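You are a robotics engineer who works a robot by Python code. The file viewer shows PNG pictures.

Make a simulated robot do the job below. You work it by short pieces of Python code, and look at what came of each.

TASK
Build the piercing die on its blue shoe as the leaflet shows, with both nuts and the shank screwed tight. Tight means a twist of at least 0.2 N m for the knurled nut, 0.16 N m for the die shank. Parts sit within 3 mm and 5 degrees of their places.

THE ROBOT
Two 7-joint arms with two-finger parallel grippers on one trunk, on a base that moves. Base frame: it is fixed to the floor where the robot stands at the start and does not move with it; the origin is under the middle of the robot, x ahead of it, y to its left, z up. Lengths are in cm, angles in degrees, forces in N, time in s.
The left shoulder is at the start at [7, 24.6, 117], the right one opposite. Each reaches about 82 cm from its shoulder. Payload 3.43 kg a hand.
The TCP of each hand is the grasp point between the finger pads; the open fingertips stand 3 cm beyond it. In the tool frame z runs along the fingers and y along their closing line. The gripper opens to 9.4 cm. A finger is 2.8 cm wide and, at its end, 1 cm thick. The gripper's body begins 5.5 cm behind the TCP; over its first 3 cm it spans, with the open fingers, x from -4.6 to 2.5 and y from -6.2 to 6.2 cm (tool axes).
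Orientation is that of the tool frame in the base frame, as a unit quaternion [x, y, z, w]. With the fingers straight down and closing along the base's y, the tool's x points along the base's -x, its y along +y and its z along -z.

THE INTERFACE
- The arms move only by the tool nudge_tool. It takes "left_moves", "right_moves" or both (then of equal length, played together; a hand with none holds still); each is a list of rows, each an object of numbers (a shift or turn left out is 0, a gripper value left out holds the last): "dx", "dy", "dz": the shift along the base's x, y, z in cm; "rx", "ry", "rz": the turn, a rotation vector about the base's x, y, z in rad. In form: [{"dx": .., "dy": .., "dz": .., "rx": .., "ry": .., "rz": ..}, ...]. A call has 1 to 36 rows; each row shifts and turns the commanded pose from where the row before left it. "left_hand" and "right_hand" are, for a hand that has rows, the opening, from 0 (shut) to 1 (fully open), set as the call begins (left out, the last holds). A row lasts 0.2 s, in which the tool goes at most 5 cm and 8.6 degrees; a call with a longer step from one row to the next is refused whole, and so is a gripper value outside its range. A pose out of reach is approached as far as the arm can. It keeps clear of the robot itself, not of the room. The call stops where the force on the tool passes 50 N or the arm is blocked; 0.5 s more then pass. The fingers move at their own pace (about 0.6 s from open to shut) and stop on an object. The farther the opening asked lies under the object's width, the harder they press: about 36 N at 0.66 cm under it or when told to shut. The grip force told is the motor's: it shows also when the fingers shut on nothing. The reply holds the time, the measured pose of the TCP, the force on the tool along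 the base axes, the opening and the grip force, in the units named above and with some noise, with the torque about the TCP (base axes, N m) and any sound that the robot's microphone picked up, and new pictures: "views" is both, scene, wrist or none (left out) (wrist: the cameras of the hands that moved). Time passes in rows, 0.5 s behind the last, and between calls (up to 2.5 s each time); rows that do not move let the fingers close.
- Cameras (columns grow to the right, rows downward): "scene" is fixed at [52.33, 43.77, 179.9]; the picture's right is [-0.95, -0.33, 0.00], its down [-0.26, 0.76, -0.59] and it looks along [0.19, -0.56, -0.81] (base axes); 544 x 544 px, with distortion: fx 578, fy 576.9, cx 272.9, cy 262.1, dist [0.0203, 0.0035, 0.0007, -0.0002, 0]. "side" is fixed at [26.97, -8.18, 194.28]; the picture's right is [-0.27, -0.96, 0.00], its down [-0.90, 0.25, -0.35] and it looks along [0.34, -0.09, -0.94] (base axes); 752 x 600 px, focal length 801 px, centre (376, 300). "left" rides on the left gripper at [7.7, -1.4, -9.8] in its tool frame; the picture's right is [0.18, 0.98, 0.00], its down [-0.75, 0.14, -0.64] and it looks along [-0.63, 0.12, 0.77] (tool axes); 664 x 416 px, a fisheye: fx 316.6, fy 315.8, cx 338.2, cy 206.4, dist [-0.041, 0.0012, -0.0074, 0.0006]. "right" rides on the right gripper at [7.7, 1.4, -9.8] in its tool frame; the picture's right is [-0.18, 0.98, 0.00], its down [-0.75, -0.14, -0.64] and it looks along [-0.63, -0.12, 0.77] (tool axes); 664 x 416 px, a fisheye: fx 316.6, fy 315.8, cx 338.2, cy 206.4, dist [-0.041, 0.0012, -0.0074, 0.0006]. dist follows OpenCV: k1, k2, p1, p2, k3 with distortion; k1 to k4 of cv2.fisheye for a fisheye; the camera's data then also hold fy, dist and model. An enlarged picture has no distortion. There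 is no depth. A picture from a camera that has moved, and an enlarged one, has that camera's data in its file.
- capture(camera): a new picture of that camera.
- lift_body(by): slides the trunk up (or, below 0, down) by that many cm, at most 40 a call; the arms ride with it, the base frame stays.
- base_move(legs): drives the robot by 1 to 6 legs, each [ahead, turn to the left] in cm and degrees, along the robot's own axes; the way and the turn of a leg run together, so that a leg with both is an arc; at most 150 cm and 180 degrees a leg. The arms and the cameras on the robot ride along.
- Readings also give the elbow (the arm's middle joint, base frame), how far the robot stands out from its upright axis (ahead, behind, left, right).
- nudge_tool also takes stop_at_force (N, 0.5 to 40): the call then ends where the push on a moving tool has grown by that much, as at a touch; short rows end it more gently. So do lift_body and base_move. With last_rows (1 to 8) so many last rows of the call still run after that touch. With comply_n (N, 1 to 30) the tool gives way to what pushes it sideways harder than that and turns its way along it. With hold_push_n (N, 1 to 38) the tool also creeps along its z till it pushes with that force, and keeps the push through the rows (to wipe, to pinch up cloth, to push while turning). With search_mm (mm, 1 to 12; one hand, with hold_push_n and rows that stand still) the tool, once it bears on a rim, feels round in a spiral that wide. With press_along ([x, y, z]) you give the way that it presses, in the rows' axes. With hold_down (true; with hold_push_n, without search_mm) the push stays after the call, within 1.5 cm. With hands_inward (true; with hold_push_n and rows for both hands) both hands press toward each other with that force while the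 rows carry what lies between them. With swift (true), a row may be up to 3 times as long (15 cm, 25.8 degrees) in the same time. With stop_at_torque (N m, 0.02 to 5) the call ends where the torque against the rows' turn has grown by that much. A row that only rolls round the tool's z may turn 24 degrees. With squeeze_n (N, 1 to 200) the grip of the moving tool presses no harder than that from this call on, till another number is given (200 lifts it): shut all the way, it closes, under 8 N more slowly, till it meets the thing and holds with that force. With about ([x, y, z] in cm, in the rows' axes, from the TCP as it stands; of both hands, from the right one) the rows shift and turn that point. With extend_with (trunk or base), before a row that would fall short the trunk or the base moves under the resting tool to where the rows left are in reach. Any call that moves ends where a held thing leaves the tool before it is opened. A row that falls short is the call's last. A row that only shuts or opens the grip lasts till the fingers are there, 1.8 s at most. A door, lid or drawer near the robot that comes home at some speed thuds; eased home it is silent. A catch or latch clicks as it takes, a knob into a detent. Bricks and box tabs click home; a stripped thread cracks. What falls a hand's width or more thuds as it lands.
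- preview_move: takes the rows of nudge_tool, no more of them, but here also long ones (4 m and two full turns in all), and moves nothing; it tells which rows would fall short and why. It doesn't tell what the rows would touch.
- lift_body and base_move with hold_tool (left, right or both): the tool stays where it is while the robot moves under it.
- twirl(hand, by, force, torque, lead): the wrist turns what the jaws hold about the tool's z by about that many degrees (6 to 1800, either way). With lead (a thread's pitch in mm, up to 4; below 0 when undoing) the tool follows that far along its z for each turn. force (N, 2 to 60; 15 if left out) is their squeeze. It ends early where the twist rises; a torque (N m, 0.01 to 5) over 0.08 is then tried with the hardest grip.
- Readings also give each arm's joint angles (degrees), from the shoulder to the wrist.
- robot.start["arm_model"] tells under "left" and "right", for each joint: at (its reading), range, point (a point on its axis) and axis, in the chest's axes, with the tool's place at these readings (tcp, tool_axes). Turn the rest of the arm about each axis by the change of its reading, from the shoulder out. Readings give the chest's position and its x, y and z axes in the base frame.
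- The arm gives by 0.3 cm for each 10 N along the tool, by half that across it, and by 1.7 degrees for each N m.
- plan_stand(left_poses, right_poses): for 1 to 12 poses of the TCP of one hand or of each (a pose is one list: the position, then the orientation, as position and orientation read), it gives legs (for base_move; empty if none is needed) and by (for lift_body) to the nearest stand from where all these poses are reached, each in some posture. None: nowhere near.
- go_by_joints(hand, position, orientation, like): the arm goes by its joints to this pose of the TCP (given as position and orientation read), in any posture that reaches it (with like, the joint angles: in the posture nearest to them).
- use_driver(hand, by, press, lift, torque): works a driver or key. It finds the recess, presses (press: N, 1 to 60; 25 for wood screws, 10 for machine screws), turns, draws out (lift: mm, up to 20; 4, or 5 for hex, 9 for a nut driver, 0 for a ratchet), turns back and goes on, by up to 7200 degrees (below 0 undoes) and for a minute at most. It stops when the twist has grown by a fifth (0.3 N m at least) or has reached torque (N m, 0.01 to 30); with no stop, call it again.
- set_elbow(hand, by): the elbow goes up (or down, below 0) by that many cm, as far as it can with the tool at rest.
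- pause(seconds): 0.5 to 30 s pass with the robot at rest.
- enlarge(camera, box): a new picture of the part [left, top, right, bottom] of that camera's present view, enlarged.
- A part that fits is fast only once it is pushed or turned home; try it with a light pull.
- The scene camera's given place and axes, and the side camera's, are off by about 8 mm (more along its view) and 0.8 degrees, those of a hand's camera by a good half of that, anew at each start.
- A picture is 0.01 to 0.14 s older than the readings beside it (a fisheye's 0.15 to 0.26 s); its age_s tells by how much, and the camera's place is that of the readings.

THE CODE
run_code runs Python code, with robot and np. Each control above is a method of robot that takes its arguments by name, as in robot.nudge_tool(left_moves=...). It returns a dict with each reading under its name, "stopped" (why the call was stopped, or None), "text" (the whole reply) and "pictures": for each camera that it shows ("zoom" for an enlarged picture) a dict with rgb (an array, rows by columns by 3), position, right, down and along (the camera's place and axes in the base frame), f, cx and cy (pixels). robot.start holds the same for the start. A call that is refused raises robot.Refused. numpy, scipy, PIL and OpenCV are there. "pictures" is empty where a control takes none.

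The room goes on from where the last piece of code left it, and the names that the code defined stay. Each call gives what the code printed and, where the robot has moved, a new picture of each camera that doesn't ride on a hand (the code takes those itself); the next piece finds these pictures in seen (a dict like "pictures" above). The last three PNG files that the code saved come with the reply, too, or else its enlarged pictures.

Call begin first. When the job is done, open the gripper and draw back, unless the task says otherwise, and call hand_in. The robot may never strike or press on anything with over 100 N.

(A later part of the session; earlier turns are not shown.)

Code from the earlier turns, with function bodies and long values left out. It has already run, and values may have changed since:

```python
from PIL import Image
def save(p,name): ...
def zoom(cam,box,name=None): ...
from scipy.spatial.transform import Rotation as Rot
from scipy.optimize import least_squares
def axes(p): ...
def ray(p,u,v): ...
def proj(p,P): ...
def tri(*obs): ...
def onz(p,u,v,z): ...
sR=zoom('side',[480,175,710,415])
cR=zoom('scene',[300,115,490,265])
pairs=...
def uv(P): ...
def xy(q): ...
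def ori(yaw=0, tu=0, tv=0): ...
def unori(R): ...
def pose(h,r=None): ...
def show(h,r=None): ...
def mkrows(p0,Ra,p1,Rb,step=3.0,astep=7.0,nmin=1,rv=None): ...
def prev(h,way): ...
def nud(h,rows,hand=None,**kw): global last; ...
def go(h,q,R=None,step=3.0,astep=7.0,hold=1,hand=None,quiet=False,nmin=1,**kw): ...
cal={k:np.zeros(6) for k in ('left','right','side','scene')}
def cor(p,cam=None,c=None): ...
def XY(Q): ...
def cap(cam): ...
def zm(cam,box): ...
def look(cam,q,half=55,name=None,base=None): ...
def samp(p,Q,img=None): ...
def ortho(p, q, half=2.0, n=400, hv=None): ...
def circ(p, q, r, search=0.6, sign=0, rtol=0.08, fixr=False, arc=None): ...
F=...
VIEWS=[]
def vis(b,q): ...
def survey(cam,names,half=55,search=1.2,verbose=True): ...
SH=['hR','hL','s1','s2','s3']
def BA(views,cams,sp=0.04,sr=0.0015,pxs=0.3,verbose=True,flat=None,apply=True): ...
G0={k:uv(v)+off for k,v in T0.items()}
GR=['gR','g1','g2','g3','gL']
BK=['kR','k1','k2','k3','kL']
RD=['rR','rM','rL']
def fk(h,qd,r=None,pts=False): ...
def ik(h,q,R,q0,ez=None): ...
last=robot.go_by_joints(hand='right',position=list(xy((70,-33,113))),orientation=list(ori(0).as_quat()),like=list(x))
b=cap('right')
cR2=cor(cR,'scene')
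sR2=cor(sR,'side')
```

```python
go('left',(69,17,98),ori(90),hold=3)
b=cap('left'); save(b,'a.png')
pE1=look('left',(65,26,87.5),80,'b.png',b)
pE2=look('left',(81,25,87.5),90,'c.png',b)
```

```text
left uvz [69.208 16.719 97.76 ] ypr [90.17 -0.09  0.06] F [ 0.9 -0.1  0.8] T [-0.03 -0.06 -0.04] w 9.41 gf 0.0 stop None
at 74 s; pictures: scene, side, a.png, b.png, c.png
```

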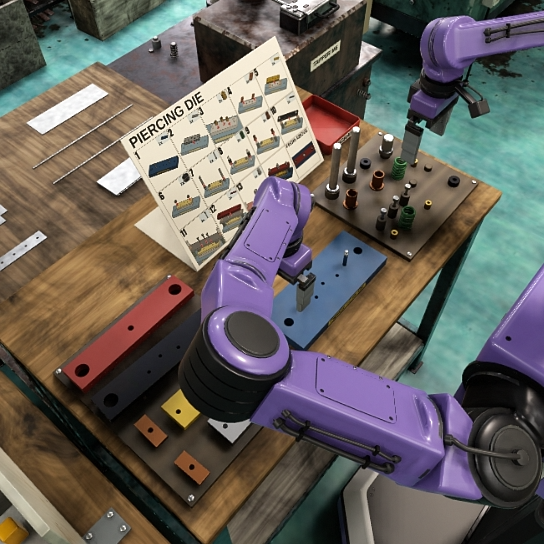

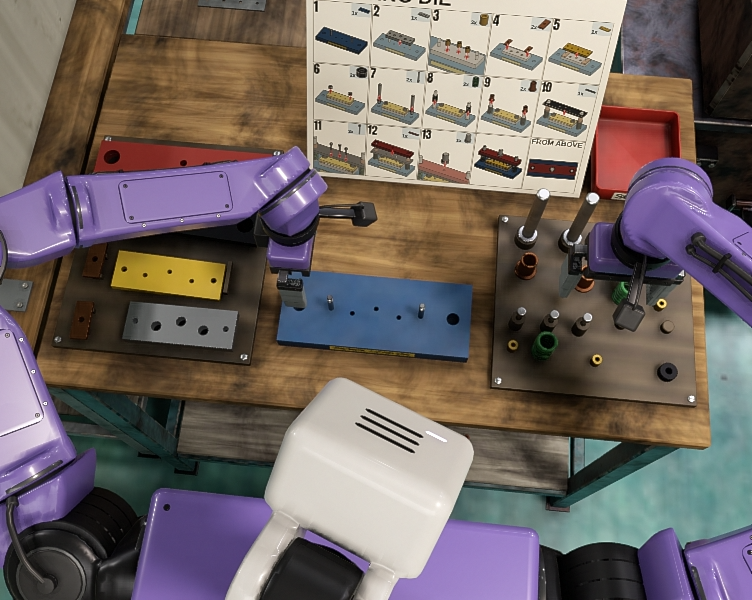

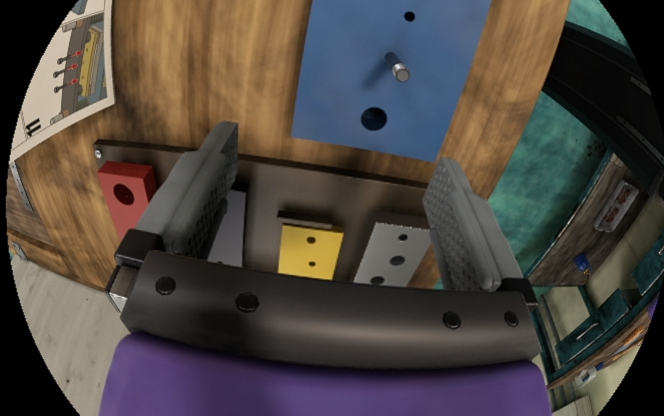

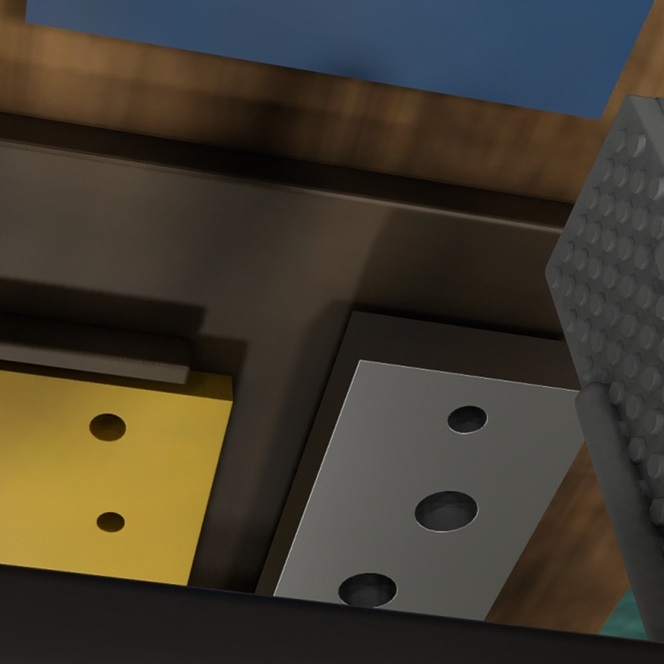

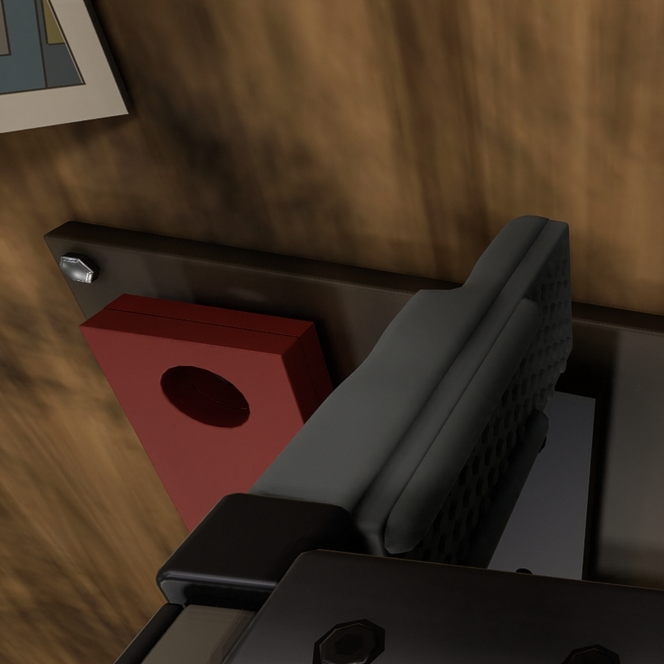

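```python
def vert(p,top,z,bot):
    T=onz(p,*top,z); o,d=ray(p,*bot)
    s=((T-o)[:2]@d[:2])/(d[:2]@d[:2]); B=o+s*d
    return uv(T),uv(B)
print('grey',vert(pE1,(359,360),88.85,(353,311)))
print('yellow',vert(pE1,(233,403),87.23,(232,376)))
print('red',vert(pE2,(283,353),89.155,(315,320)),vert(pE2,(80,326),89.155,(124,294)))
print('tray',vert(pE2,(44,235),86.1,(66,221)))
# studs from earlier zooms
for v in VIEWS[:10]+VIEWS[17:]:
    out=[]
    for k,q in (('s1',[66.56,-0.10,91.7]),('s3',[66.55,12.68,91.7])):
        if k in v['z']:
            p=cor(v['z'][k]); 
            Rd=Rot.from_rotvec(v['d'][3:]); t=v['pose'][0]
            p['position']=t+Rd.apply(p['position']-t)+v['d'][:3]
            for a in('right','down','along'): p[a]=Rd.apply(p[a])
            c=circ(p,q,0.27,0.3,0,rtol=0.05)
            if c: out.append((c['q'][:2],round(c['r'],3),c['n'],round(c['res'],3))); v.setdefault('st',{})[k]=(p,*c['px'])
    print(v['cam'],out)
for k in('s1','s3'):
    X,e=tri(*[v['st'][k] for v in VIEWS if k in v.get('st',{})]); print(uv(X),e)
```

```text
grey (array([64.343, 25.592, 88.85 ]), array([64.334, 25.589, 87.27 ]))
yellow (array([66.36, 28.93, 87.23]), array([66.374, 28.933, 86.31 ]))
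red (array([84.17 , 24.205, 89.155]), array([84.182, 24.194, 87.285])) (array([89.786, 24.313, 89.155]), array([89.806, 24.288, 87.324]))
tray (array([92.579, 23.396, 86.1  ]), array([92.605, 23.357, 85.162]))
left [(array([66.621, -0.137]), np.float64(0.303), 72, 0.002), (array([66.608, 12.751]), np.float64(0.3), 72, 0.002)]
left [(array([66.64 , -0.148]), np.float64(0.302), 72, 0.002), (array([66.628, 12.774]), np.float64(0.302), 72, 0.002)]
left [(array([66.61 , -0.095]), np.float64(0.302), 72, 0.002), (array([66.259, 12.348]), np.float64(0.255), 46, 0.008)]
left [(array([66.557, -0.038]), np.float64(0.3), 62, 0.002), (array([66.535, 12.857]), np.float64(0.312), 67, 0.004)]
left [(array([66.555, -0.037]), np.float64(0.301), 62, 0.002)]
left [(array([66.522, -0.105]), np.float64(0.303), 72, 0.002), (array([66.301, 12.845]), np.float64(0.263), 51, 0.009)]
left [(array([66.533, -0.149]), np.float64(0.308), 72, 0.002), (array([66.837, 12.429]), np.float64(0.262), 38, 0.008)]
left [(array([66.55 , -0.058]), np.float64(0.3), 71, 0.001), (array([66.535, 12.862]), np.float64(0.313), 67, 0.003)]
left [(array([66.584, -0.065]), np.float64(0.3), 72, 0.002), (array([66.342, 12.344]), np.float64(0.256), 42, 0.008)]
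left [(array([66.594, -0.095]), np.float64(0.301), 72, 0.002), (array([66.335, 12.389]), np.float64(0.257), 50, 0.009)]
right [(array([66.611, -0.147]), np.float64(0.302), 72, 0.003), (array([66.591, 12.729]), np.float64(0.299), 70, 0.003)]
right [(array([66.627, -0.175]), np.float64(0.304), 72, 0.002), (array([66.615, 12.735]), np.float64(0.301), 69, 0.002)]
right [(array([66.336,  0.212]), np.float64(0.271), 49, 0.007), (array([66.263, 12.864]), np.float64(0.278), 41, 0.009)]
right [(array([66.632, -0.097]), np.float64(0.302), 57, 0.002), (array([66.613, 12.792]), np.float64(0.303), 67, 0.003)]
right [(array([66.575, -0.041]), np.float64(0.299), 69, 0.003), (array([66.355, 12.371]), np.float64(0.242), 53, 0.009)]
right [(array([66.536, -0.123]), np.float64(0.302), 58, 0.002), (array([66.506, 12.761]), np.float64(0.308), 66, 0.006)]
right [(array([66.572, -0.053]), np.float64(0.298), 68, 0.002), (array([66.649, 12.355]), np.float64(0.252), 44, 0.009)]
right [(array([66.637, -0.136]), np.float64(0.305), 72, 0.002), (array([66.622, 12.766]), np.float64(0.299), 69, 0.003)]
right [(array([66.609, -0.139]), np.float64(0.3), 60, 0.002), (array([66.365, 12.963]), np.float64(0.261), 62, 0.012)]
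[66.562 -0.089 91.772] [0.046, 0.053, 0.027, 0.025, 0.025, 0.029, 0.041, 0.014, 0.015, 0.021, 0.044, 0.053, 0.351, 0.04, 0.02, 0.029, 0.014, 0.046, 0.037]
[66.52  12.748 91.554] [0.132, 0.169, 0.309, 0.18, 0.279, 0.39, 0.184, 0.264, 0.254, 0.112, 0.148, 0.238, 0.168, 0.215, 0.076, 0.231, 0.163, 0.282]
at 74 s; pictures: none, as the robot has not moved
```

```python
def fine(h,q,R,tol=0.025,atol=0.15,n=4,verbose=False,**kw):
    for i in range(n):
        p,Ra=pose(h); e=np.linalg.norm(p-xy(q)); ea=np.degrees((R*Ra.inv()).magnitude())
        if verbose: print('   err',(uv(p)-q),round(ea,2))
        if e<tol and ea<atol: break
        r=go(h,q,R,hold=1,quiet=True,**kw)
        if r['stopped']: break
    show(h)
gc=(F['gR'][0]+F['gL'][0])/2; print(gc)
go('left',(gc[0],gc[1],97),ori(90.1),hand=6.6/9.4)
print(last['left_joint angles'],uv(last['left_elbow']))
fine('left',(gc[0],gc[1],93.5),ori(90.1),verbose=True,n=5)
v=survey('left',GR,search=0.3)
save(cap('left'),'a.png')
```

```text
[61.514 33.254 88.851]
left uvz [61.398 33.232 97.5  ] ypr [90.17 -0.16 -0.03] F [-0.2 -1.1  0.3] T [ 0.01 -0.01  0.  ] w 6.61 gf 0.1 stop None
[140.7, 69.0, 34.7, 129.7, 72.4, 89.0, -64.3] [ 38.614  57.184 124.84 ]
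   err [-0.117 -0.022  4.   ] 0.18
   err [-0.159  0.198  0.04 ] 0.13
   err [ 0.176  0.081 -0.04 ] 0.13
   err [-0.137 -0.191  0.04 ] 0.84
   err [ 0.041 -0.014 -0.22 ] 0.72
left uvz [61.613 33.09  93.43 ] ypr [90.26  0.06  0.09] F [-0.2 -0.5  0. ] T [-0.03 -0.    0.01] w 6.61 gf 0.0 stop None
    gR [61.509 26.869 88.851] 0.43 0.0023 72
    g1 [61.003 29.935 88.852] 0.736 0.0027 72
    g2 [61.993 33.268 88.854] 0.736 0.0031 72
    g3 [60.975 36.603 88.851] 0.736 0.0038 72
    gL [61.467 39.679 88.852] 0.427 0.0024 59
at 80 s; pictures: scene, side, a.png
```

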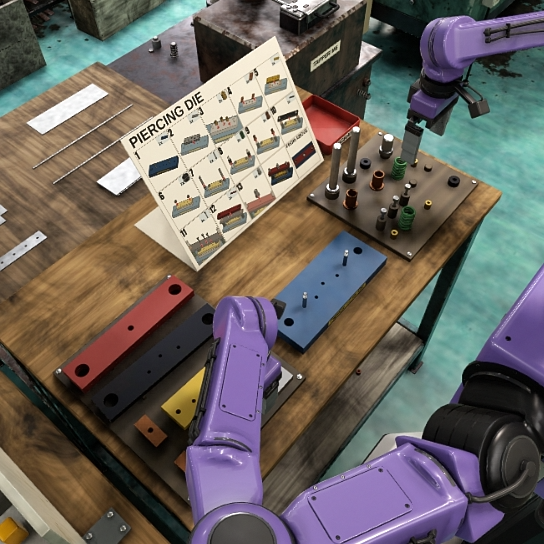

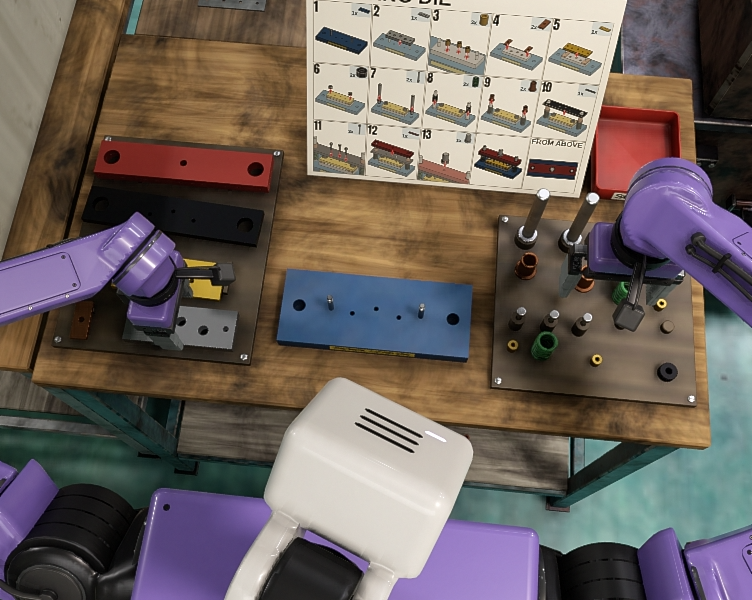

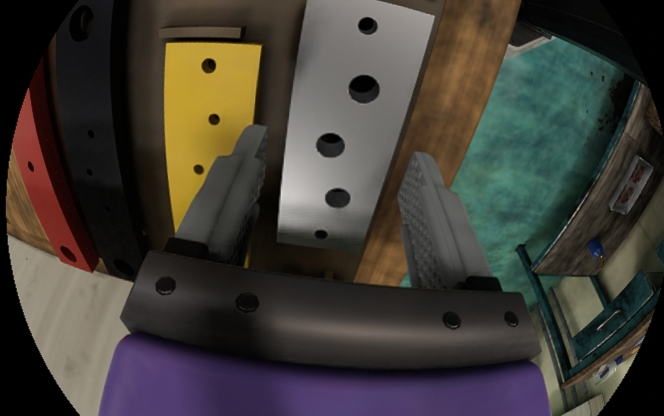

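```python
def dmove(h,d,n=1,hold=0,rv=(0,0,0),hand=None,quiet=False,**kw):
    d=xy(d)/n; rv=xy(np.radians(rv))/n
    r=nud(h,[dict(dx=d[0],dy=d[1],dz=d[2],rx=rv[0],ry=rv[1],rz=rv[2])]*n+[{}]*hold,hand,**kw)
    if not quiet: show(h)
    return r
def wait(h,s=0.5):
    global last
    last=robot.pause(seconds=s); show(h)
wait('left');wait('left',1)
print('zeros')
for i in range(4): nud('left',[{}]); show('left')
print('tiny')
for i in range(4): dmove('left',(0.02,0,0))
print('0.1')
for i in range(4): dmove('left',(0,0.1,0))
print('z')
for i in range(4): dmove('left',(0,0,0.3),n=3)
```

```text
left uvz [61.61 33.1  93.44] ypr [90.17  0.06  0.09] F [-0.1 -1.1  0. ] T [-0.01 -0.01 -0.04] w 6.61 gf 0.0 stop None
left uvz [61.606 33.109 93.44 ] ypr [90.17  0.06  0.09] F [-0.3  1.   0.1] T [ 0.03 -0.03 -0.01] w 6.61 gf 0.0 stop None
zeros
left uvz [61.606 33.109 93.44 ] ypr [90.17  0.06  0.09] F [-0.3 -0.3  0. ] T [-0.01  0.04  0.  ] w 6.61 gf 0.1 stop None
left uvz [61.606 33.109 93.44 ] ypr [90.17  0.06  0.09] F [ 0.3 -0.5  0.1] T [0.02 0.02 0.02] w 6.61 gf 0.1 stop None
left uvz [61.606 33.109 93.44 ] ypr [90.17  0.06  0.09] F [ 0.4 -0.9 -0.8] T [ 0.02 -0.02 -0.03] w 6.61 gf 0.0 stop None
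left uvz [61.606 33.109 93.44 ] ypr [90.17  0.06  0.09] F [ 0.6 -0.5  0.1] T [-0.01 -0.    0.04] w 6.61 gf 0.0 stop None
tiny
left uvz [61.606 33.109 93.44 ] ypr [90.17  0.06  0.09] F [-0.1 -0.5  0.1] T [-0.01 -0.    0.01] w 6.61 gf 0.0 stop None
left uvz [61.668 33.337 93.53 ] ypr [90.26  0.06  0.09] F [-0.1 -0.5 -1.3] T [-0.01 -0.03  0.  ] w 6.61 gf 0.1 stop None
left uvz [61.672 33.327 93.5  ] ypr [90.26  0.06  0.09] F [ 0.1 -0.5  0.7] T [ 0.04  0.03 -0.01] w 6.61 gf 0.0 stop None
left uvz [61.662 33.324 93.5  ] ypr [90.17  0.06  0.09] F [-0.1  0.2  0.1] T [-0.02  0.02 -0.01] w 6.61 gf 0.0 stop None
0.1
left uvz [61.605 33.527 93.5  ] ypr [90.26  0.06  0.09] F [ 0.  -0.1 -0.8] T [0.02 0.03 0.01] w 6.61 gf 0.0 stop None
left uvz [61.568 33.566 93.47 ] ypr [90.17  0.06  0.09] F [-0.1 -0.1  0.4] T [-0.01  0.02 -0.01] w 6.61 gf 0.0 stop None
left uvz [61.683 33.546 93.37 ] ypr [90.17  0.06  0.09] F [ 0.8 -0.   0.3] T [-0.01 -0.01  0.  ] w 6.61 gf 0.0 stop None
left uvz [61.708 33.76  93.46 ] ypr [90.17  0.06  0.09] F [ 0.2  0.2 -0.5] T [0.01 0.01 0.04] w 6.61 gf 0.0 stop None
z
left uvz [61.754 33.724 93.64 ] ypr [90.17  0.09 -0.06] F [0.3 0.2 0.1] T [-0.02 -0.01 -0.01] w 6.61 gf 0.0 stop None
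left uvz [61.704 33.769 94.1  ] ypr [90.26  0.06  0.09] F [-0.4 -0.1  1.1] T [0.02 0.02 0.01] w 6.61 gf 0.1 stop None
left uvz [61.714 33.633 94.3  ] ypr [90.26  0.06  0.09] F [ 0.2 -0.5 -0.7] T [-0.04 -0.03  0.03] w 6.61 gf 0.0 stop None
left uvz [61.732 33.726 94.57 ] ypr [90.17  0.06  0.09] F [-0.9  0.5  0.6] T [-0.    0.01  0.02] w 6.61 gf 0.1 stop None
at 90 s; pictures: scene, side
```

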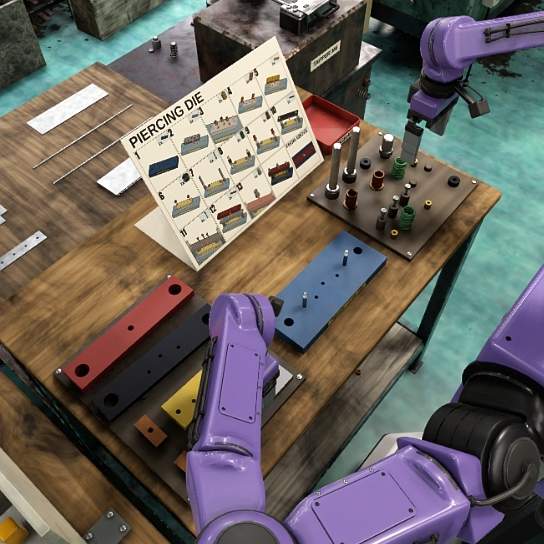

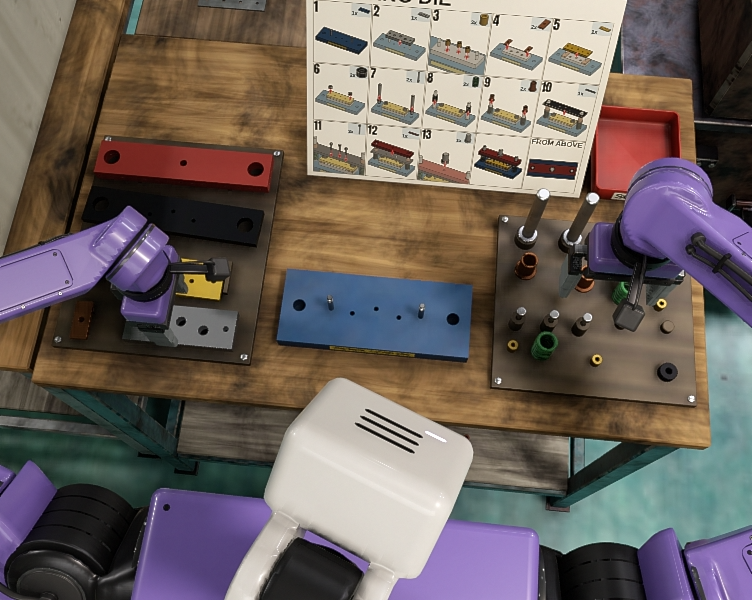

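```python
def mount(h):
    v=[v for v in VIEWS if v['cam']==h]; L=[]
    for w in v:
        t,R=w['pose']; L.append(R.inv().apply(w['b']['position']-t))
    return np.array(L)
print(mount('left')); print(mount('right').std(0))
def test():
    b=cap('left'); p=look('left',F['g1'][0]+[0,1,0],75,None,b)
    cs=[circ(p,F[k][0],F[k][1],0.3,0) for k in('gR','g1','g2')]
    d=np.mean([c['q']-F[k][0] for c,k in zip(cs,('gR','g1','g2'))],0)
    print('  TCP',uv(pose('left')[0]),'cam read',uv(p['position']),'cam true',(uv(p['position'])-d)[:2],last['left_joint angles'])
test()
for d in [(0.02,0,0),(0.02,0,0),(0.05,0,0),(0,-0.1,0),(0,-0.1,0),(0,-0.1,0),(-0.1,0,0),(-0.1,0,0),(0,0,-0.3),(0,0,-0.3),(0,0,-0.3)]:
    print(d); dmove('left',d,quiet=True); test()
Image.new('RGB',(8,8)).save('a.png')
```

```text
[[ 7.484 -1.393 -9.915]
 [ 7.533 -1.48  -9.765]
 [ 7.483 -1.514 -9.73 ]
 [ 7.636 -1.492 -9.841]
 [ 7.764 -1.601 -9.824]
 [ 7.847 -1.461 -9.859]
 [ 7.693 -1.345 -9.683]
 [ 7.749 -1.501 -9.885]
 [ 7.585 -1.469 -9.817]
 [ 7.769 -1.644 -9.887]
 [ 7.748 -1.447 -9.95 ]
 [ 7.569 -1.411 -9.841]
 [ 7.758 -1.464 -9.961]
 [ 7.689 -1.405 -9.769]
 [ 7.752 -1.475 -9.943]
 [ 7.529 -1.434 -9.811]]
[0.069 0.083 0.119]
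  TCP [61.732 33.726 94.57 ] cam read [ 63.178  25.898 104.422] cam true [63.179 25.83 ] [136.7, 68.3, 33.3, 128.6, 70.9, 84.3, -62.5]
(0.02, 0, 0)
  TCP [61.732 33.726 94.58 ] cam read [ 63.178  25.898 104.432] cam true [63.181 25.848] [136.8, 68.3, 33.4, 128.6, 70.9, 84.3, -62.5]
(0.02, 0, 0)
  TCP [61.728 33.735 94.57 ] cam read [ 63.174  25.908 104.422] cam true [63.185 25.848] [136.7, 68.3, 33.3, 128.6, 70.9, 84.3, -62.5]
(0.05, 0, 0)
  TCP [61.852 33.719 94.71 ] cam read [ 63.29   25.941 104.362] cam true [63.295 25.91 ] [136.6, 68.0, 33.6, 128.3, 71.2, 84.3, -62.6]
(0, -0.1, 0)
  TCP [61.777 33.636 94.71 ] cam read [ 63.363  26.002 104.292] cam true [63.269 25.914] [136.6, 68.0, 33.5, 128.4, 71.1, 84.3, -62.4]
(0, -0.1, 0)
  TCP [61.831 33.497 94.69 ] cam read [ 63.12   25.715 104.302] cam true [63.275 25.789] [136.4, 67.7, 33.7, 128.5, 71.2, 84.1, -62.1]
(0, -0.1, 0)
  TCP [61.844 33.437 94.75 ] cam read [ 63.326  25.655 104.332] cam true [63.242 25.69 ] [136.2, 67.5, 33.9, 128.3, 71.4, 84.0, -61.9]
(-0.1, 0, 0)
  TCP [61.697 33.455 94.77 ] cam read [ 63.129  25.611 104.222] cam true [63.269 25.632] [136.3, 67.7, 33.8, 128.6, 71.2, 84.0, -61.9]
(-0.1, 0, 0)
  TCP [61.674 33.404 94.64 ] cam read [ 63.032  25.584 104.382] cam true [63.15  25.589] [136.4, 67.7, 33.8, 128.8, 71.2, 84.0, -61.7]
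(0, 0, -0.3)
  TCP [61.629 33.354 94.34 ] cam read [ 63.041  25.533 104.022] cam true [63.016 25.628] [135.9, 67.7, 33.6, 128.8, 70.8, 83.5, -61.4]
(0, 0, -0.3)
  TCP [61.617 33.467 94.08 ] cam read [ 63.047  25.654 103.622] cam true [63.057 25.682] [135.6, 67.6, 33.6, 128.6, 70.8, 83.1, -61.2]
(0, 0, -0.3)
  TCP [61.597 33.492 93.69 ] cam read [ 62.961  25.599 103.312] cam true [62.98  25.693] [135.2, 67.7, 33.3, 128.8, 70.4, 82.7, -60.8]
at 96 s; pictures: scene, side, a.png
```

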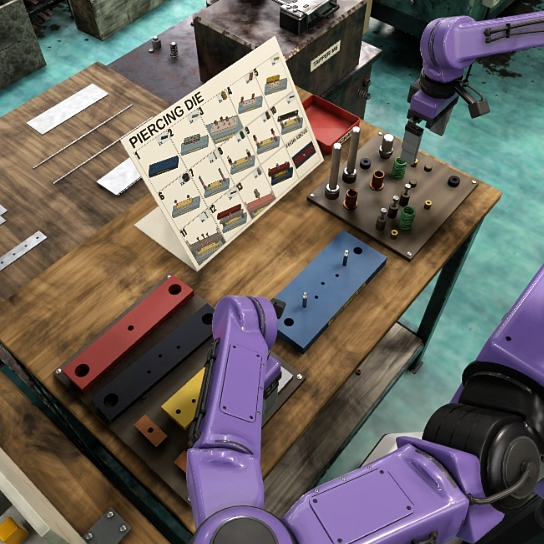

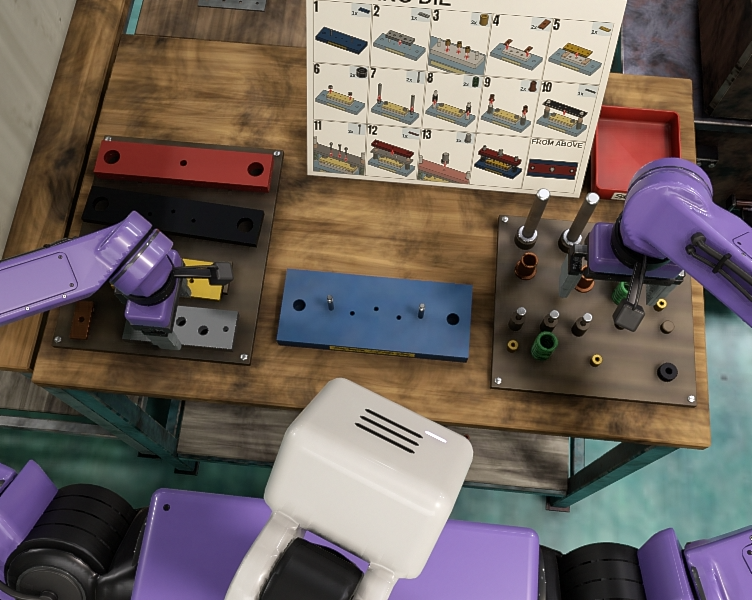

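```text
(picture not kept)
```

```python
NOM={'left':np.array([7.66,-1.43,-9.83]),'right':np.array([7.66,1.43,-9.83])}
print(mount('left').mean(0),mount('right').mean(0))
CAX={}
for h in NOM:
    L=[Rot.from_matrix((w['pose'][1].inv().as_matrix()@axes(w['b']).T)) for w in VIEWS if w['cam']==h]
    CAX[h]=Rot.concatenate(L).mean(); print(h,CAX[h].as_matrix().T,[round(np.degrees((l*CAX[h].inv()).magnitude()),2) for l in L])
def toolR(p): # tool orientation from the raw camera axes
    return Rot.from_matrix(axes(p['raw']).T)*CAX[p['cam']].inv()
def tcp_of(p): # TCP implied by a (possibly relocated) corrected picture
    h=p['cam']; Rc=Rot.from_matrix(axes(p).T)*Rot.from_rotvec(cal[h][:3]); Rt=Rc*CAX[h].inv()
    return p['position']-Rc.apply(cal[h][3:])-Rt.apply(NOM[h]),Rt
def reloc(obs,rot=0.0008):
    # obs: list of (picture, pixel, known uvz); all from one camera pose. returns shift, rotvec
    p0=obs[0][0]; A=axes(p0); o=p0['position']
    def f(x):
        A2=A@Rot.from_rotvec(x[3:]).as_matrix().T; out=[]
        for p,px,q in obs:
            c=A2@(xy(q)-o-x[:3]); out+=[(c[0]/c[2]*p['f']+p['cx']-px[0])/0.3,(c[1]/c[2]*p['f']+p['cy']-px[1])/0.3]
        return np.r_[out,x[:3]/0.08,x[3:]/rot]
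    s=least_squares(f,np.zeros(6),x_scale=[.1,.1,.1,.001,.001,.001],loss='soft_l1',f_scale=2.)
    return s.x,np.abs(s.fun[:-6]).max()*0.3
def shifted(p,x):
    p=dict(p); Rd=Rot.from_rotvec(x[3:]); p['position']=p['position']+x[:3]
    for a in('right','down','along'): p[a]=Rd.apply(p[a])
    return p
def test():
    b=cap('left'); p=look('left',F['g1'][0]+[0,2.5,0],100,None,b); obs=[]
    for k in ('gR','g1','g2','g3'):
        c=circ(p,F[k][0],F[k][1],0.3,0)
        if c and c['n']>55: obs.append((p,c['px'],F[k][0]))
    x,e=reloc(obs); t,Rt=tcp_of(shifted(p,x))
    print('  TCP read',uv(pose('left')[0]),'vis',uv(t),'dead',dead,'vis-dead',uv(t)-dead,unori(Rt).round(2),len(obs),round(e,2))
dead=np.zeros(3); test()
dead=uv(pose('left')[0])
for d in [(0,0,0),(0.02,0,0),(0.05,0,0),(0,-0.1,0),(0,-0.1,0),(-0.1,0,0),(-0.05,0,0),(0,0,1),(0,0.05,0),(0,0,-1),(0,0,-0.3)]:
    dead=dead+d; dmove('left',d,quiet=True); test()
Image.new('RGB',(8,8)).save('a.png')
```

```text
[ 7.662 -1.471 -9.843] [ 7.675  1.417 -9.776]
left [[ 0.184  0.983 -0.   ]
 [-0.754  0.141 -0.642]
 [-0.631  0.118  0.767]] [np.float64(0.16), np.float64(0.16), np.float64(0.2), np.float64(0.11), np.float64(0.26), np.float64(0.12), np.float64(0.13), np.float64(0.21), np.float64(0.05), np.float64(0.06), np.float64(0.07), np.float64(0.15), np.float64(0.06), np.float64(0.14), np.float64(0.27), np.float64(0.15)]
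right [[-0.184  0.983 -0.001]
 [-0.753 -0.141 -0.642]
 [-0.631 -0.118  0.766]] [np.float64(0.03), np.float64(0.08), np.float64(0.16), np.float64(0.2), np.float64(0.14), np.float64(0.18), np.float64(0.18), np.float64(0.12), np.float64(0.16)]
  TCP read [61.597 33.492 93.69 ] vis [61.587 33.369 93.842] dead [0. 0. 0.] vis-dead [61.587 33.369 93.842] [90.27 -0.05  0.12] 3 0.2
  TCP read [61.623 33.48  93.7  ] vis [61.606 33.369 93.791] dead [61.597 33.492 93.69 ] vis-dead [ 0.009 -0.122  0.101] [90.27 -0.05  0.12] 3 0.22
  TCP read [61.632 33.484 93.7  ] vis [61.615 33.363 93.801] dead [61.617 33.492 93.69 ] vis-dead [-0.003 -0.128  0.111] [90.26 -0.05  0.12] 3 0.23
  TCP read [61.65  33.383 93.59 ] vis [61.681 33.356 93.794] dead [61.667 33.492 93.69 ] vis-dead [ 0.013 -0.135  0.104] [90.31  0.04  0.2 ] 3 0.16
  TCP read [61.811 33.328 93.73 ] vis [61.775 33.338 93.784] dead [61.667 33.392 93.69 ] vis-dead [ 0.108 -0.054  0.094] [90.33  0.    0.14] 3 0.13
  TCP read [61.83  33.196 93.71 ] vis [61.777 33.192 93.752] dead [61.667 33.292 93.69 ] vis-dead [ 0.109 -0.1    0.062] [90.3   0.05  0.05] 3 0.06
  TCP read [61.698 33.177 93.67 ] vis [61.774 33.116 93.728] dead [61.567 33.292 93.69 ] vis-dead [ 0.206 -0.175  0.038] [90.28  0.11  0.05] 3 0.16
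  TCP read [61.58 33.26 93.64] vis [61.637 33.124 93.731] dead [61.517 33.292 93.69 ] vis-dead [ 0.12  -0.168  0.041] [90.25  0.   -0.01] 3 0.17
  TCP read [61.49  33.214 94.65 ] vis [61.556 33.124 94.593] dead [61.517 33.292 94.69 ] vis-dead [ 0.039 -0.167 -0.097] [90.28  0.05  0.1 ] 4 0.19
  TCP read [61.541 33.223 94.64 ] vis [61.555 33.121 94.72 ] dead [61.517 33.342 94.69 ] vis-dead [ 0.038 -0.221  0.03 ] [90.31  0.01  0.07] 3 0.1
  TCP read [61.352 33.268 93.58 ] vis [61.528 33.264 93.75 ] dead [61.517 33.342 93.69 ] vis-dead [ 0.011 -0.077  0.06 ] [90.23  0.07  0.02] 3 0.37
  TCP read [61.464 33.226 93.38 ] vis [61.507 33.278 93.542] dead [61.517 33.342 93.39 ] vis-dead [-0.01  -0.064  0.152] [90.3   0.03  0.09] 3 0.16
at 101 s; pictures: scene, side, a.png
```

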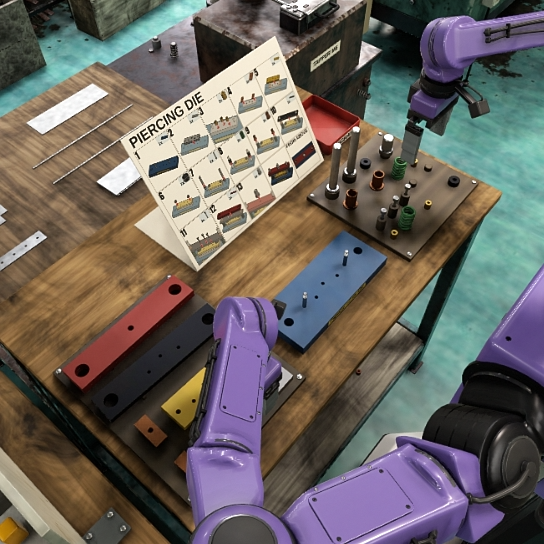

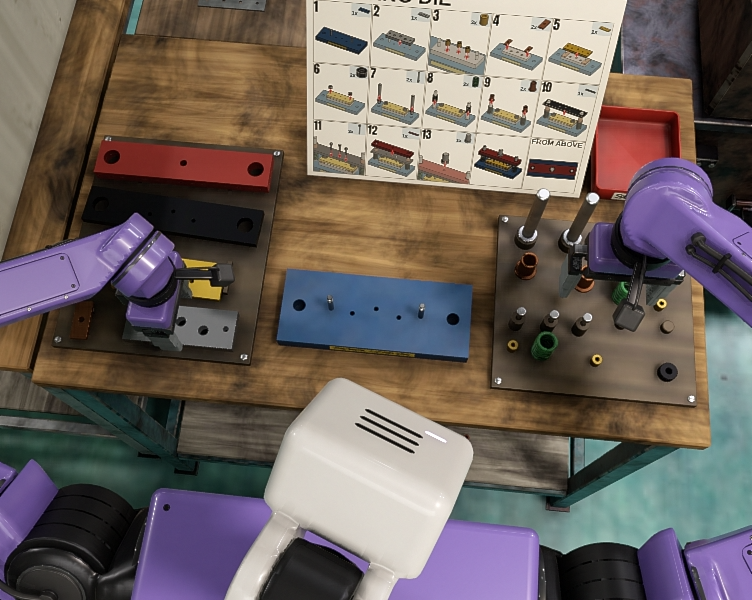

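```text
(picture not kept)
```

```python
dmove('left',(0,-0.02,-2.95),n=5,hold=1,stop_at_force=6)
save(cap('left'),'a.png')
p=look('side',(61.5,33,88.5),60,'b.png')
```

```text
left uvz [61.464 33.226 90.45 ] ypr [90.17  0.06  0.09] F [-0.7 -0.7  0.1] T [-0.    0.01  0.01] w 6.61 gf 0.0 stop None
at 103 s; pictures: scene, side, a.png, b.png
```

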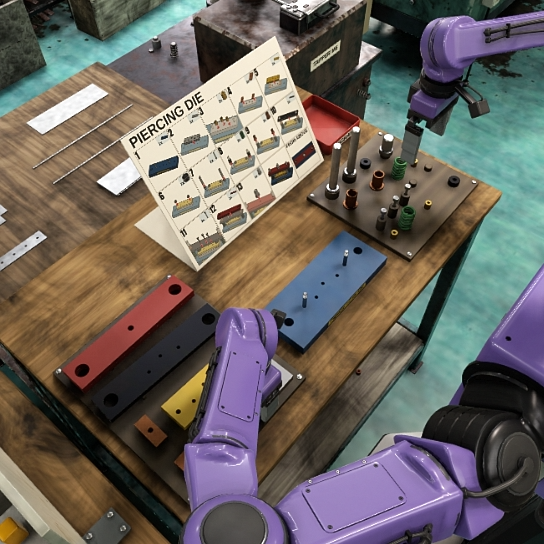

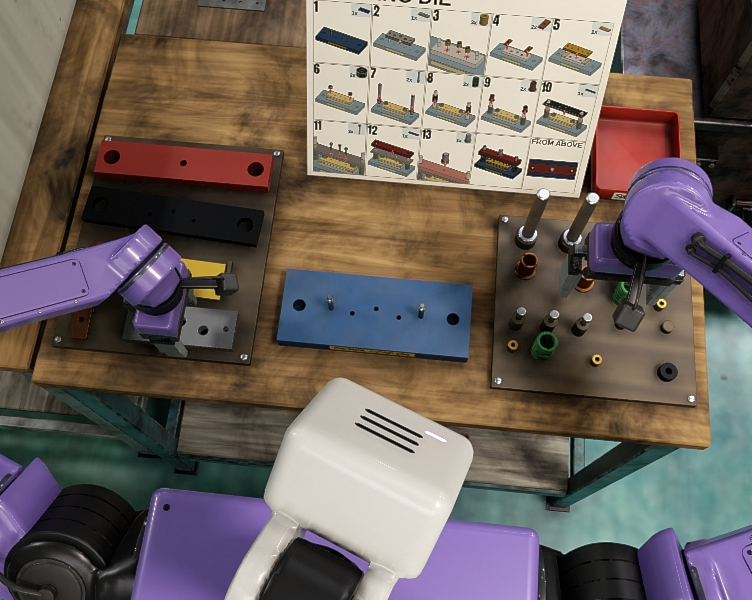

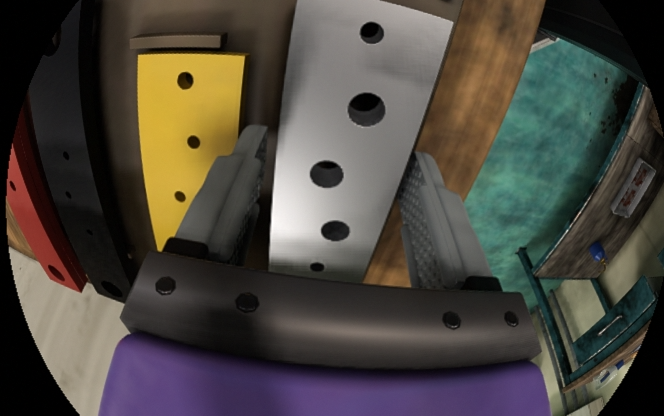

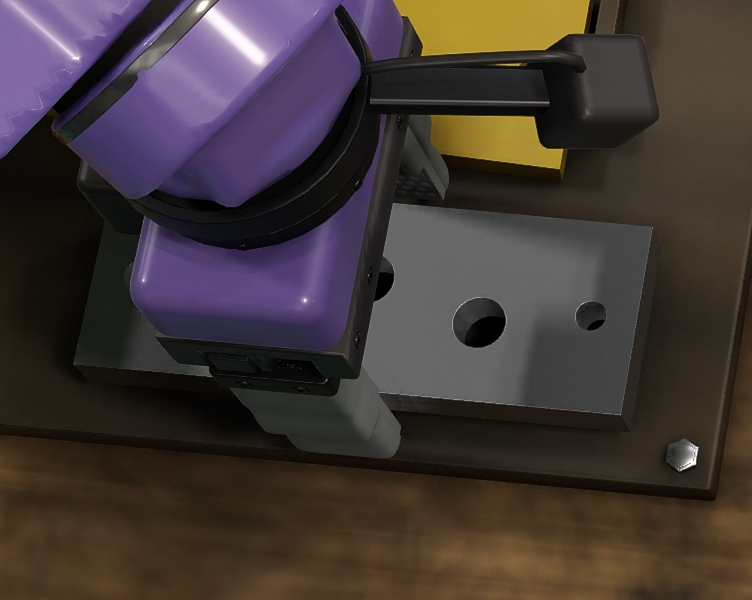

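```python
o,d=ray(p,345,455); o=uv(o); d=uv(d); print('tip',o+d*(57.25-o[0])/d[0])
nud('left',[{}]*3,hand=0); show('left')
def plate_in_cam(cam,names,guess,half=110,center=None,search=0.4):
    b=cap(cam); obs=[]
    for k in names:
        q=guess[k]
        if not vis(b,q): continue
        p=look(cam,q,half,None,b); c=circ(p,q,F[k][1],search,F[k][2])
        ok=c and c['n']>50 and c['res']<0.015 and abs(c['r']-F[k][1])<0.06
        print('   ',k,c and (c['q'],round(c['r'],3),c['n'],round(c['res'],4)),'' if ok else 'BAD')
        if ok: obs.append((k,p,c['px'],c['q']))
    return obs
dmove('left',(0,0,2),n=4,hold=2)
ob=plate_in_cam('left',GR,{k:F[k][0]+[0,0,2] for k in GR},half=60)
save(cap('left'),'a.png')
```

```text
tip [57.25  33.339 87.387]
left uvz [61.442 33.228 90.45 ] ypr [90.26  0.06  0.09] F [-1.  -0.1  1.6] T [ 0.02  0.05 -0.01] w 5.59 gf 35.8 stop None
left uvz [61.584 33.25  92.46 ] ypr [90.26  0.13  0.19] F [ 0.3  0.6 -9.7] T [0.02 0.02 0.02] w 5.59 gf 36.4 stop None
    gR (array([61.67 , 26.969, 90.851]), np.float64(0.431), 72, 0.0019) 
    g1 (array([61.164, 30.026, 90.852]), np.float64(0.734), 72, 0.0028) 
    g2 (array([62.149, 33.34 , 90.854]), np.float64(0.733), 72, 0.0047) 
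    g3 (array([61.147, 36.651, 90.851]), np.float64(0.732), 72, 0.0031) 
    gL (array([61.635, 39.711, 90.852]), np.float64(0.423), 72, 0.0033)
at 106 s; pictures: scene, side, a.png
```

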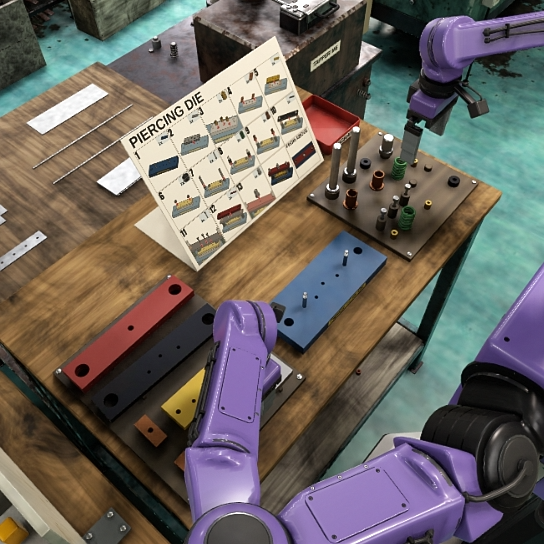

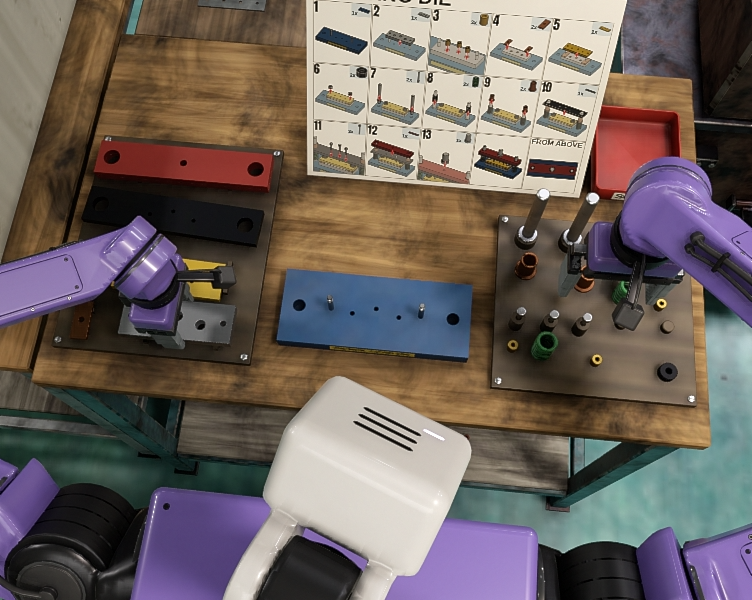

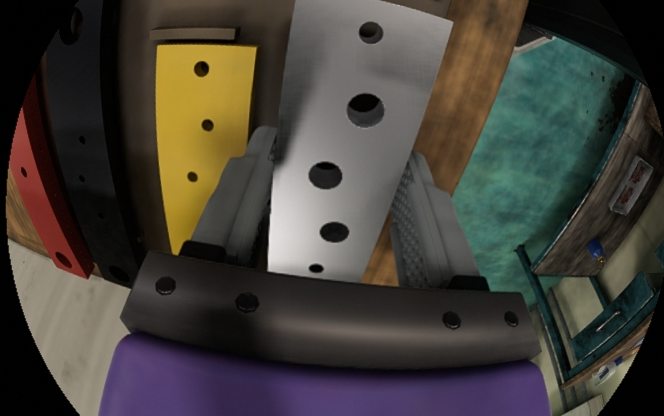

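```python
SC=(F['hR'][0]+F['hL'][0])/2; print(SC)
STR=np.array([66.56,-0.10,91.78]); STL=np.array([66.545,12.68,91.78])
MOD={'R':(0,-6.39),'1':(-0.5,-3.327),'2':(0.5,0),'3':(-0.5,3.327),'L':(0,6.39)}
def mpts(pre,x,mod=MOD):
    R=Rot.from_rotvec(np.radians([x[4],x[5],x[3]]))
    return {pre+k:np.array(x[:3])+R.apply([m[0],m[1],0]) for k,m in mod.items()}
def fitplate(pre,obs,x0,mod=MOD,sz=0.15,st=0.5):
    x0=np.array(x0,float)
    def f(x):
        P=mpts(pre,x,mod); out=[]
        for k,p,px,_ in obs: out+=list((proj(p,xy(P[k]))-px)/(0.4 if p['cam'] in('side','scene') else 6))
        return np.r_[out,(x[2]-x0[2])/sz,(x[4:]-x0[4:])/st,(x[:2]-x0[:2])/2,(x[3]-x0[3])/5]
    o=least_squares(f,x0); print('fit u,v,z,yaw,tu,tv',o.x,'maxres',np.abs(o.fun[:2*len(obs)]).max().round(2)); return o.x
dmove('left',(0,0,5.5),n=3)
go('left',(SC[0],SC[1]-0.05,98),ori(90.2),step=2.5)
dmove('left',(0,0,-2.3),n=3,hold=2,stop_at_force=4)
t=uv(pose('left')[0]); x0=[t[0],t[1]+0.05,t[2]-1.65,0.07,0,0]
ob=plate_in_cam('side',GR,mpts('g',x0),half=40)+plate_in_cam('scene',GR,mpts('g',x0),half=40)
x=fitplate('g',ob,x0)
b=cap('left');save(b,'a.png'); look('left',mpts('g',x0)['gR'],45,'b.png',b); p=look('side',(66.5,6.3,93),90,'c.png')
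```

```text
[66.554  6.29  87.54 ]
left uvz [61.499 33.357 97.92 ] ypr [90.17  0.13  0.19] F [ 0.3  0.2 -9.6] T [ 0.01 -0.02  0.  ] w 5.59 gf 35.9 stop None
left uvz [66.677  6.18  98.01 ] ypr [90.26 -0.19  0.13] F [-0.9 -0.7 -9.7] T [-0.04 -0.04  0.  ] w 5.59 gf 36.0 stop None
left uvz [66.559  6.263 95.74 ] ypr [90.26 -0.09  0.06] F [ -0.6  -0.4 -10.1] T [-0.05  0.01 -0.04] w 5.59 gf 36.5 stop None
    gR (array([66.671, -0.22 , 94.09 ]), np.float64(0.422), 72, 0.0041) 
    g1 (array([66.167,  2.847, 94.09 ]), np.float64(0.727), 72, 0.003) 
    g2 (array([67.475,  6.558, 94.09 ]), np.float64(0.698), 54, 0.0176) BAD
    g3 (array([66.141,  9.487, 94.09 ]), np.float64(0.736), 43, 0.0056) BAD
    gL (array([66.636, 12.56 , 94.09 ]), np.float64(0.42), 67, 0.0038) 
    gR (array([66.873, -0.524, 94.09 ]), np.float64(0.402), 55, 0.0148) 
    g1 (array([65.824,  3.314, 94.09 ]), np.float64(0.733), 43, 0.0105) BAD
    g2 (array([67.162,  6.191, 94.09 ]), np.float64(0.723), 72, 0.0053) 
    g3 (array([66.135,  9.53 , 94.09 ]), np.float64(0.73), 56, 0.0071) 
    gL (array([66.131, 12.334, 94.09 ]), np.float64(0.432), 49, 0.0208) BAD
fit u,v,z,yaw,tu,tv [66.639  6.178 94.167 -0.486 -2.27   0.11 ] maxres 11.61
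at 111 s; pictures: scene, side, a.png, b.png, c.png
```

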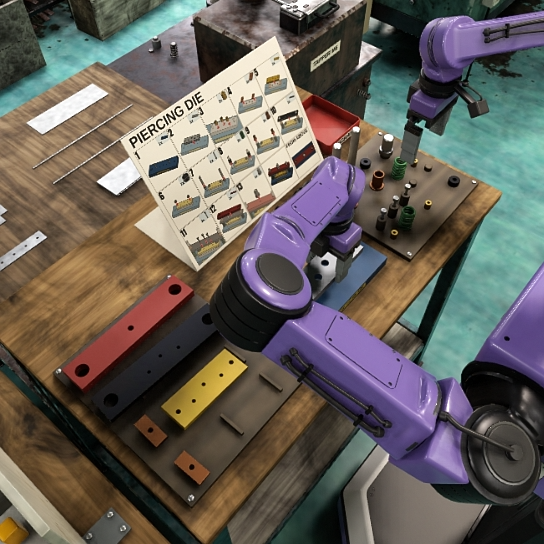

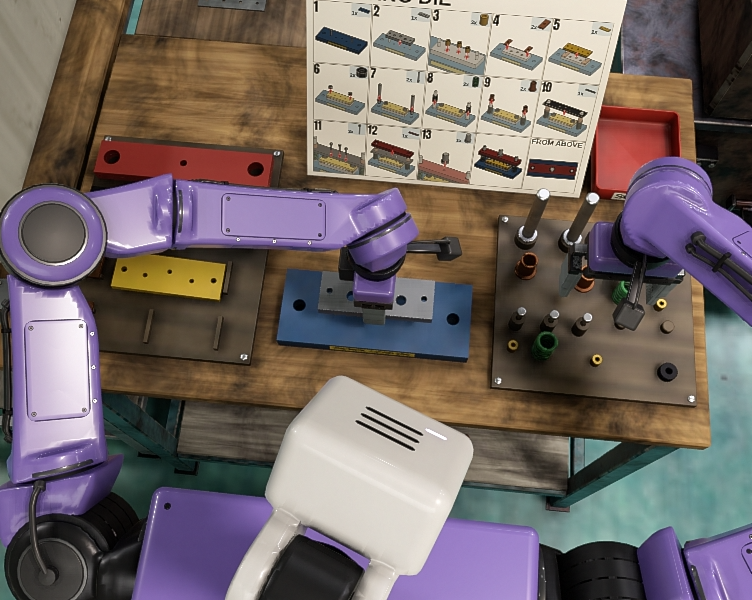

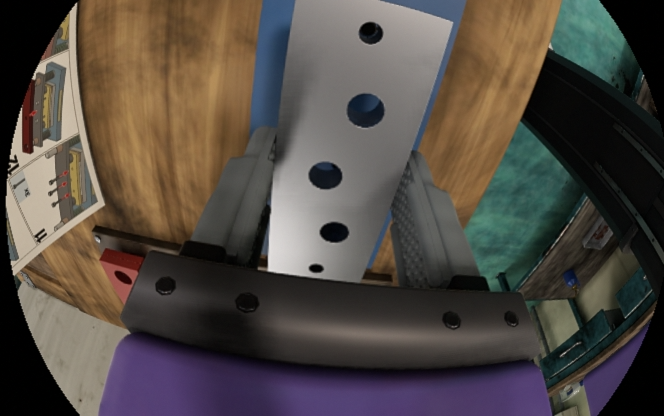

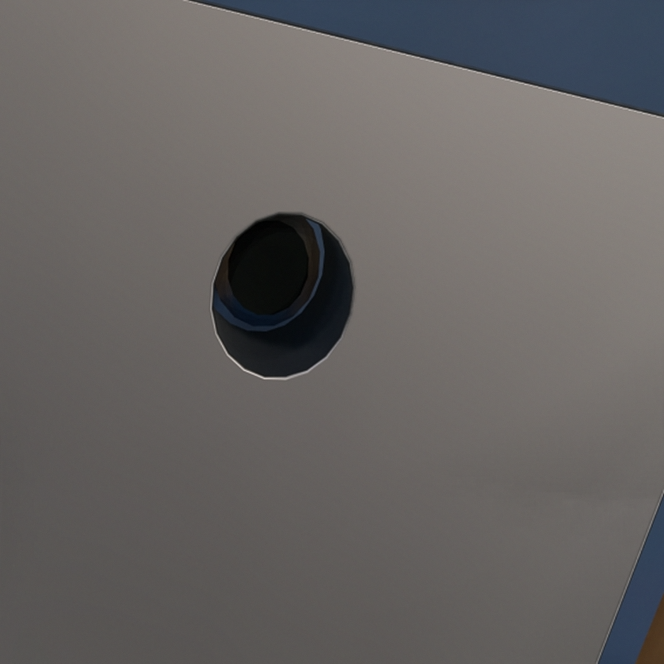

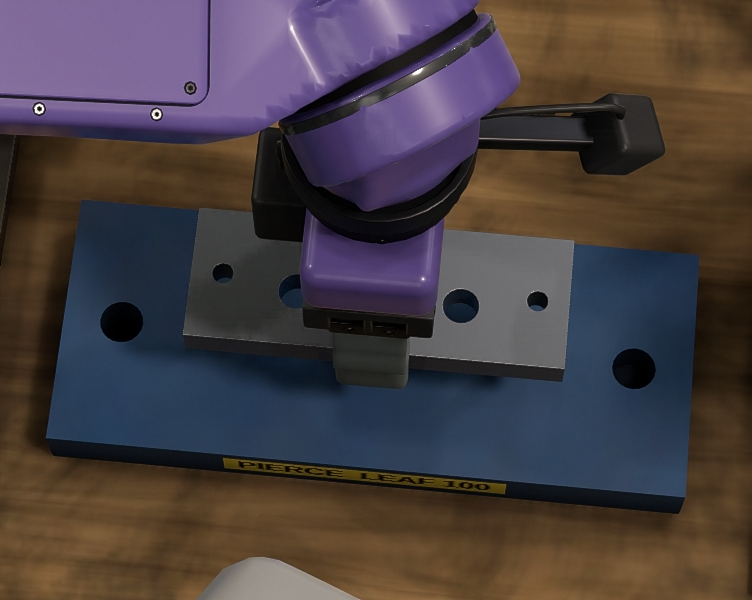

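```python
def plate_obs(cam,names,guess,half=40,search=0.35,verbose=False):
    b=cap(cam); obs=[]
    for k in names:
        q=guess[k]
        if not vis(b,q): continue
        p=look(cam,q,half,None,b); c=circ(p,q,F[k][1],search,F[k][2])
        ok=c and c['n']>54 and c['res']<0.009 and abs(c['r']-F[k][1])<0.04
        if verbose or ok: print('   ',cam,k,c and (c['q'],round(c['r'],3),c['n'],round(c['res'],4)),'' if ok else 'BAD')
        if ok: obs.append((k,p,c['px'],c['q']))
    return obs
dmove('left',(-0.10,0.11,-0.3),n=2,hold=1,stop_at_force=4)
x0=[66.55,6.29,93.8,0.1,0,0]
ob=plate_obs('side',['gR','g1','gL'],mpts('g',x0))+plate_obs('scene',['g2','g3'],mpts('g',x0))
x=fitplate('g',ob,x0,st=0.2)
p=look('left',mpts('g',x0)['gR'],45,'b.png')
```

```text
left uvz [66.574  6.365 95.59 ] ypr [90.26 -0.09  0.06] F [ -0.2  -0.1 -10.8] T [-0.01 -0.   -0.02] w 5.59 gf 35.8 stop None
    side gR (array([66.651, -0.206, 93.8  ]), np.float64(0.423), 72, 0.0041) 
    side g1 (array([66.146,  2.861, 93.8  ]), np.float64(0.728), 72, 0.0034) 
    side gL (array([66.611, 12.59 , 93.8  ]), np.float64(0.421), 68, 0.0048) 
    scene g2 (array([67.143,  6.111, 93.8  ]), np.float64(0.724), 72, 0.0053) 
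    scene g3 (array([66.135,  9.452, 93.8  ]), np.float64(0.738), 64, 0.0069) 
fit u,v,z,yaw,tu,tv [66.591  6.188 93.914  0.152 -0.052 -0.007] maxres 0.93
at 112 s; pictures: scene, side, b.png
```

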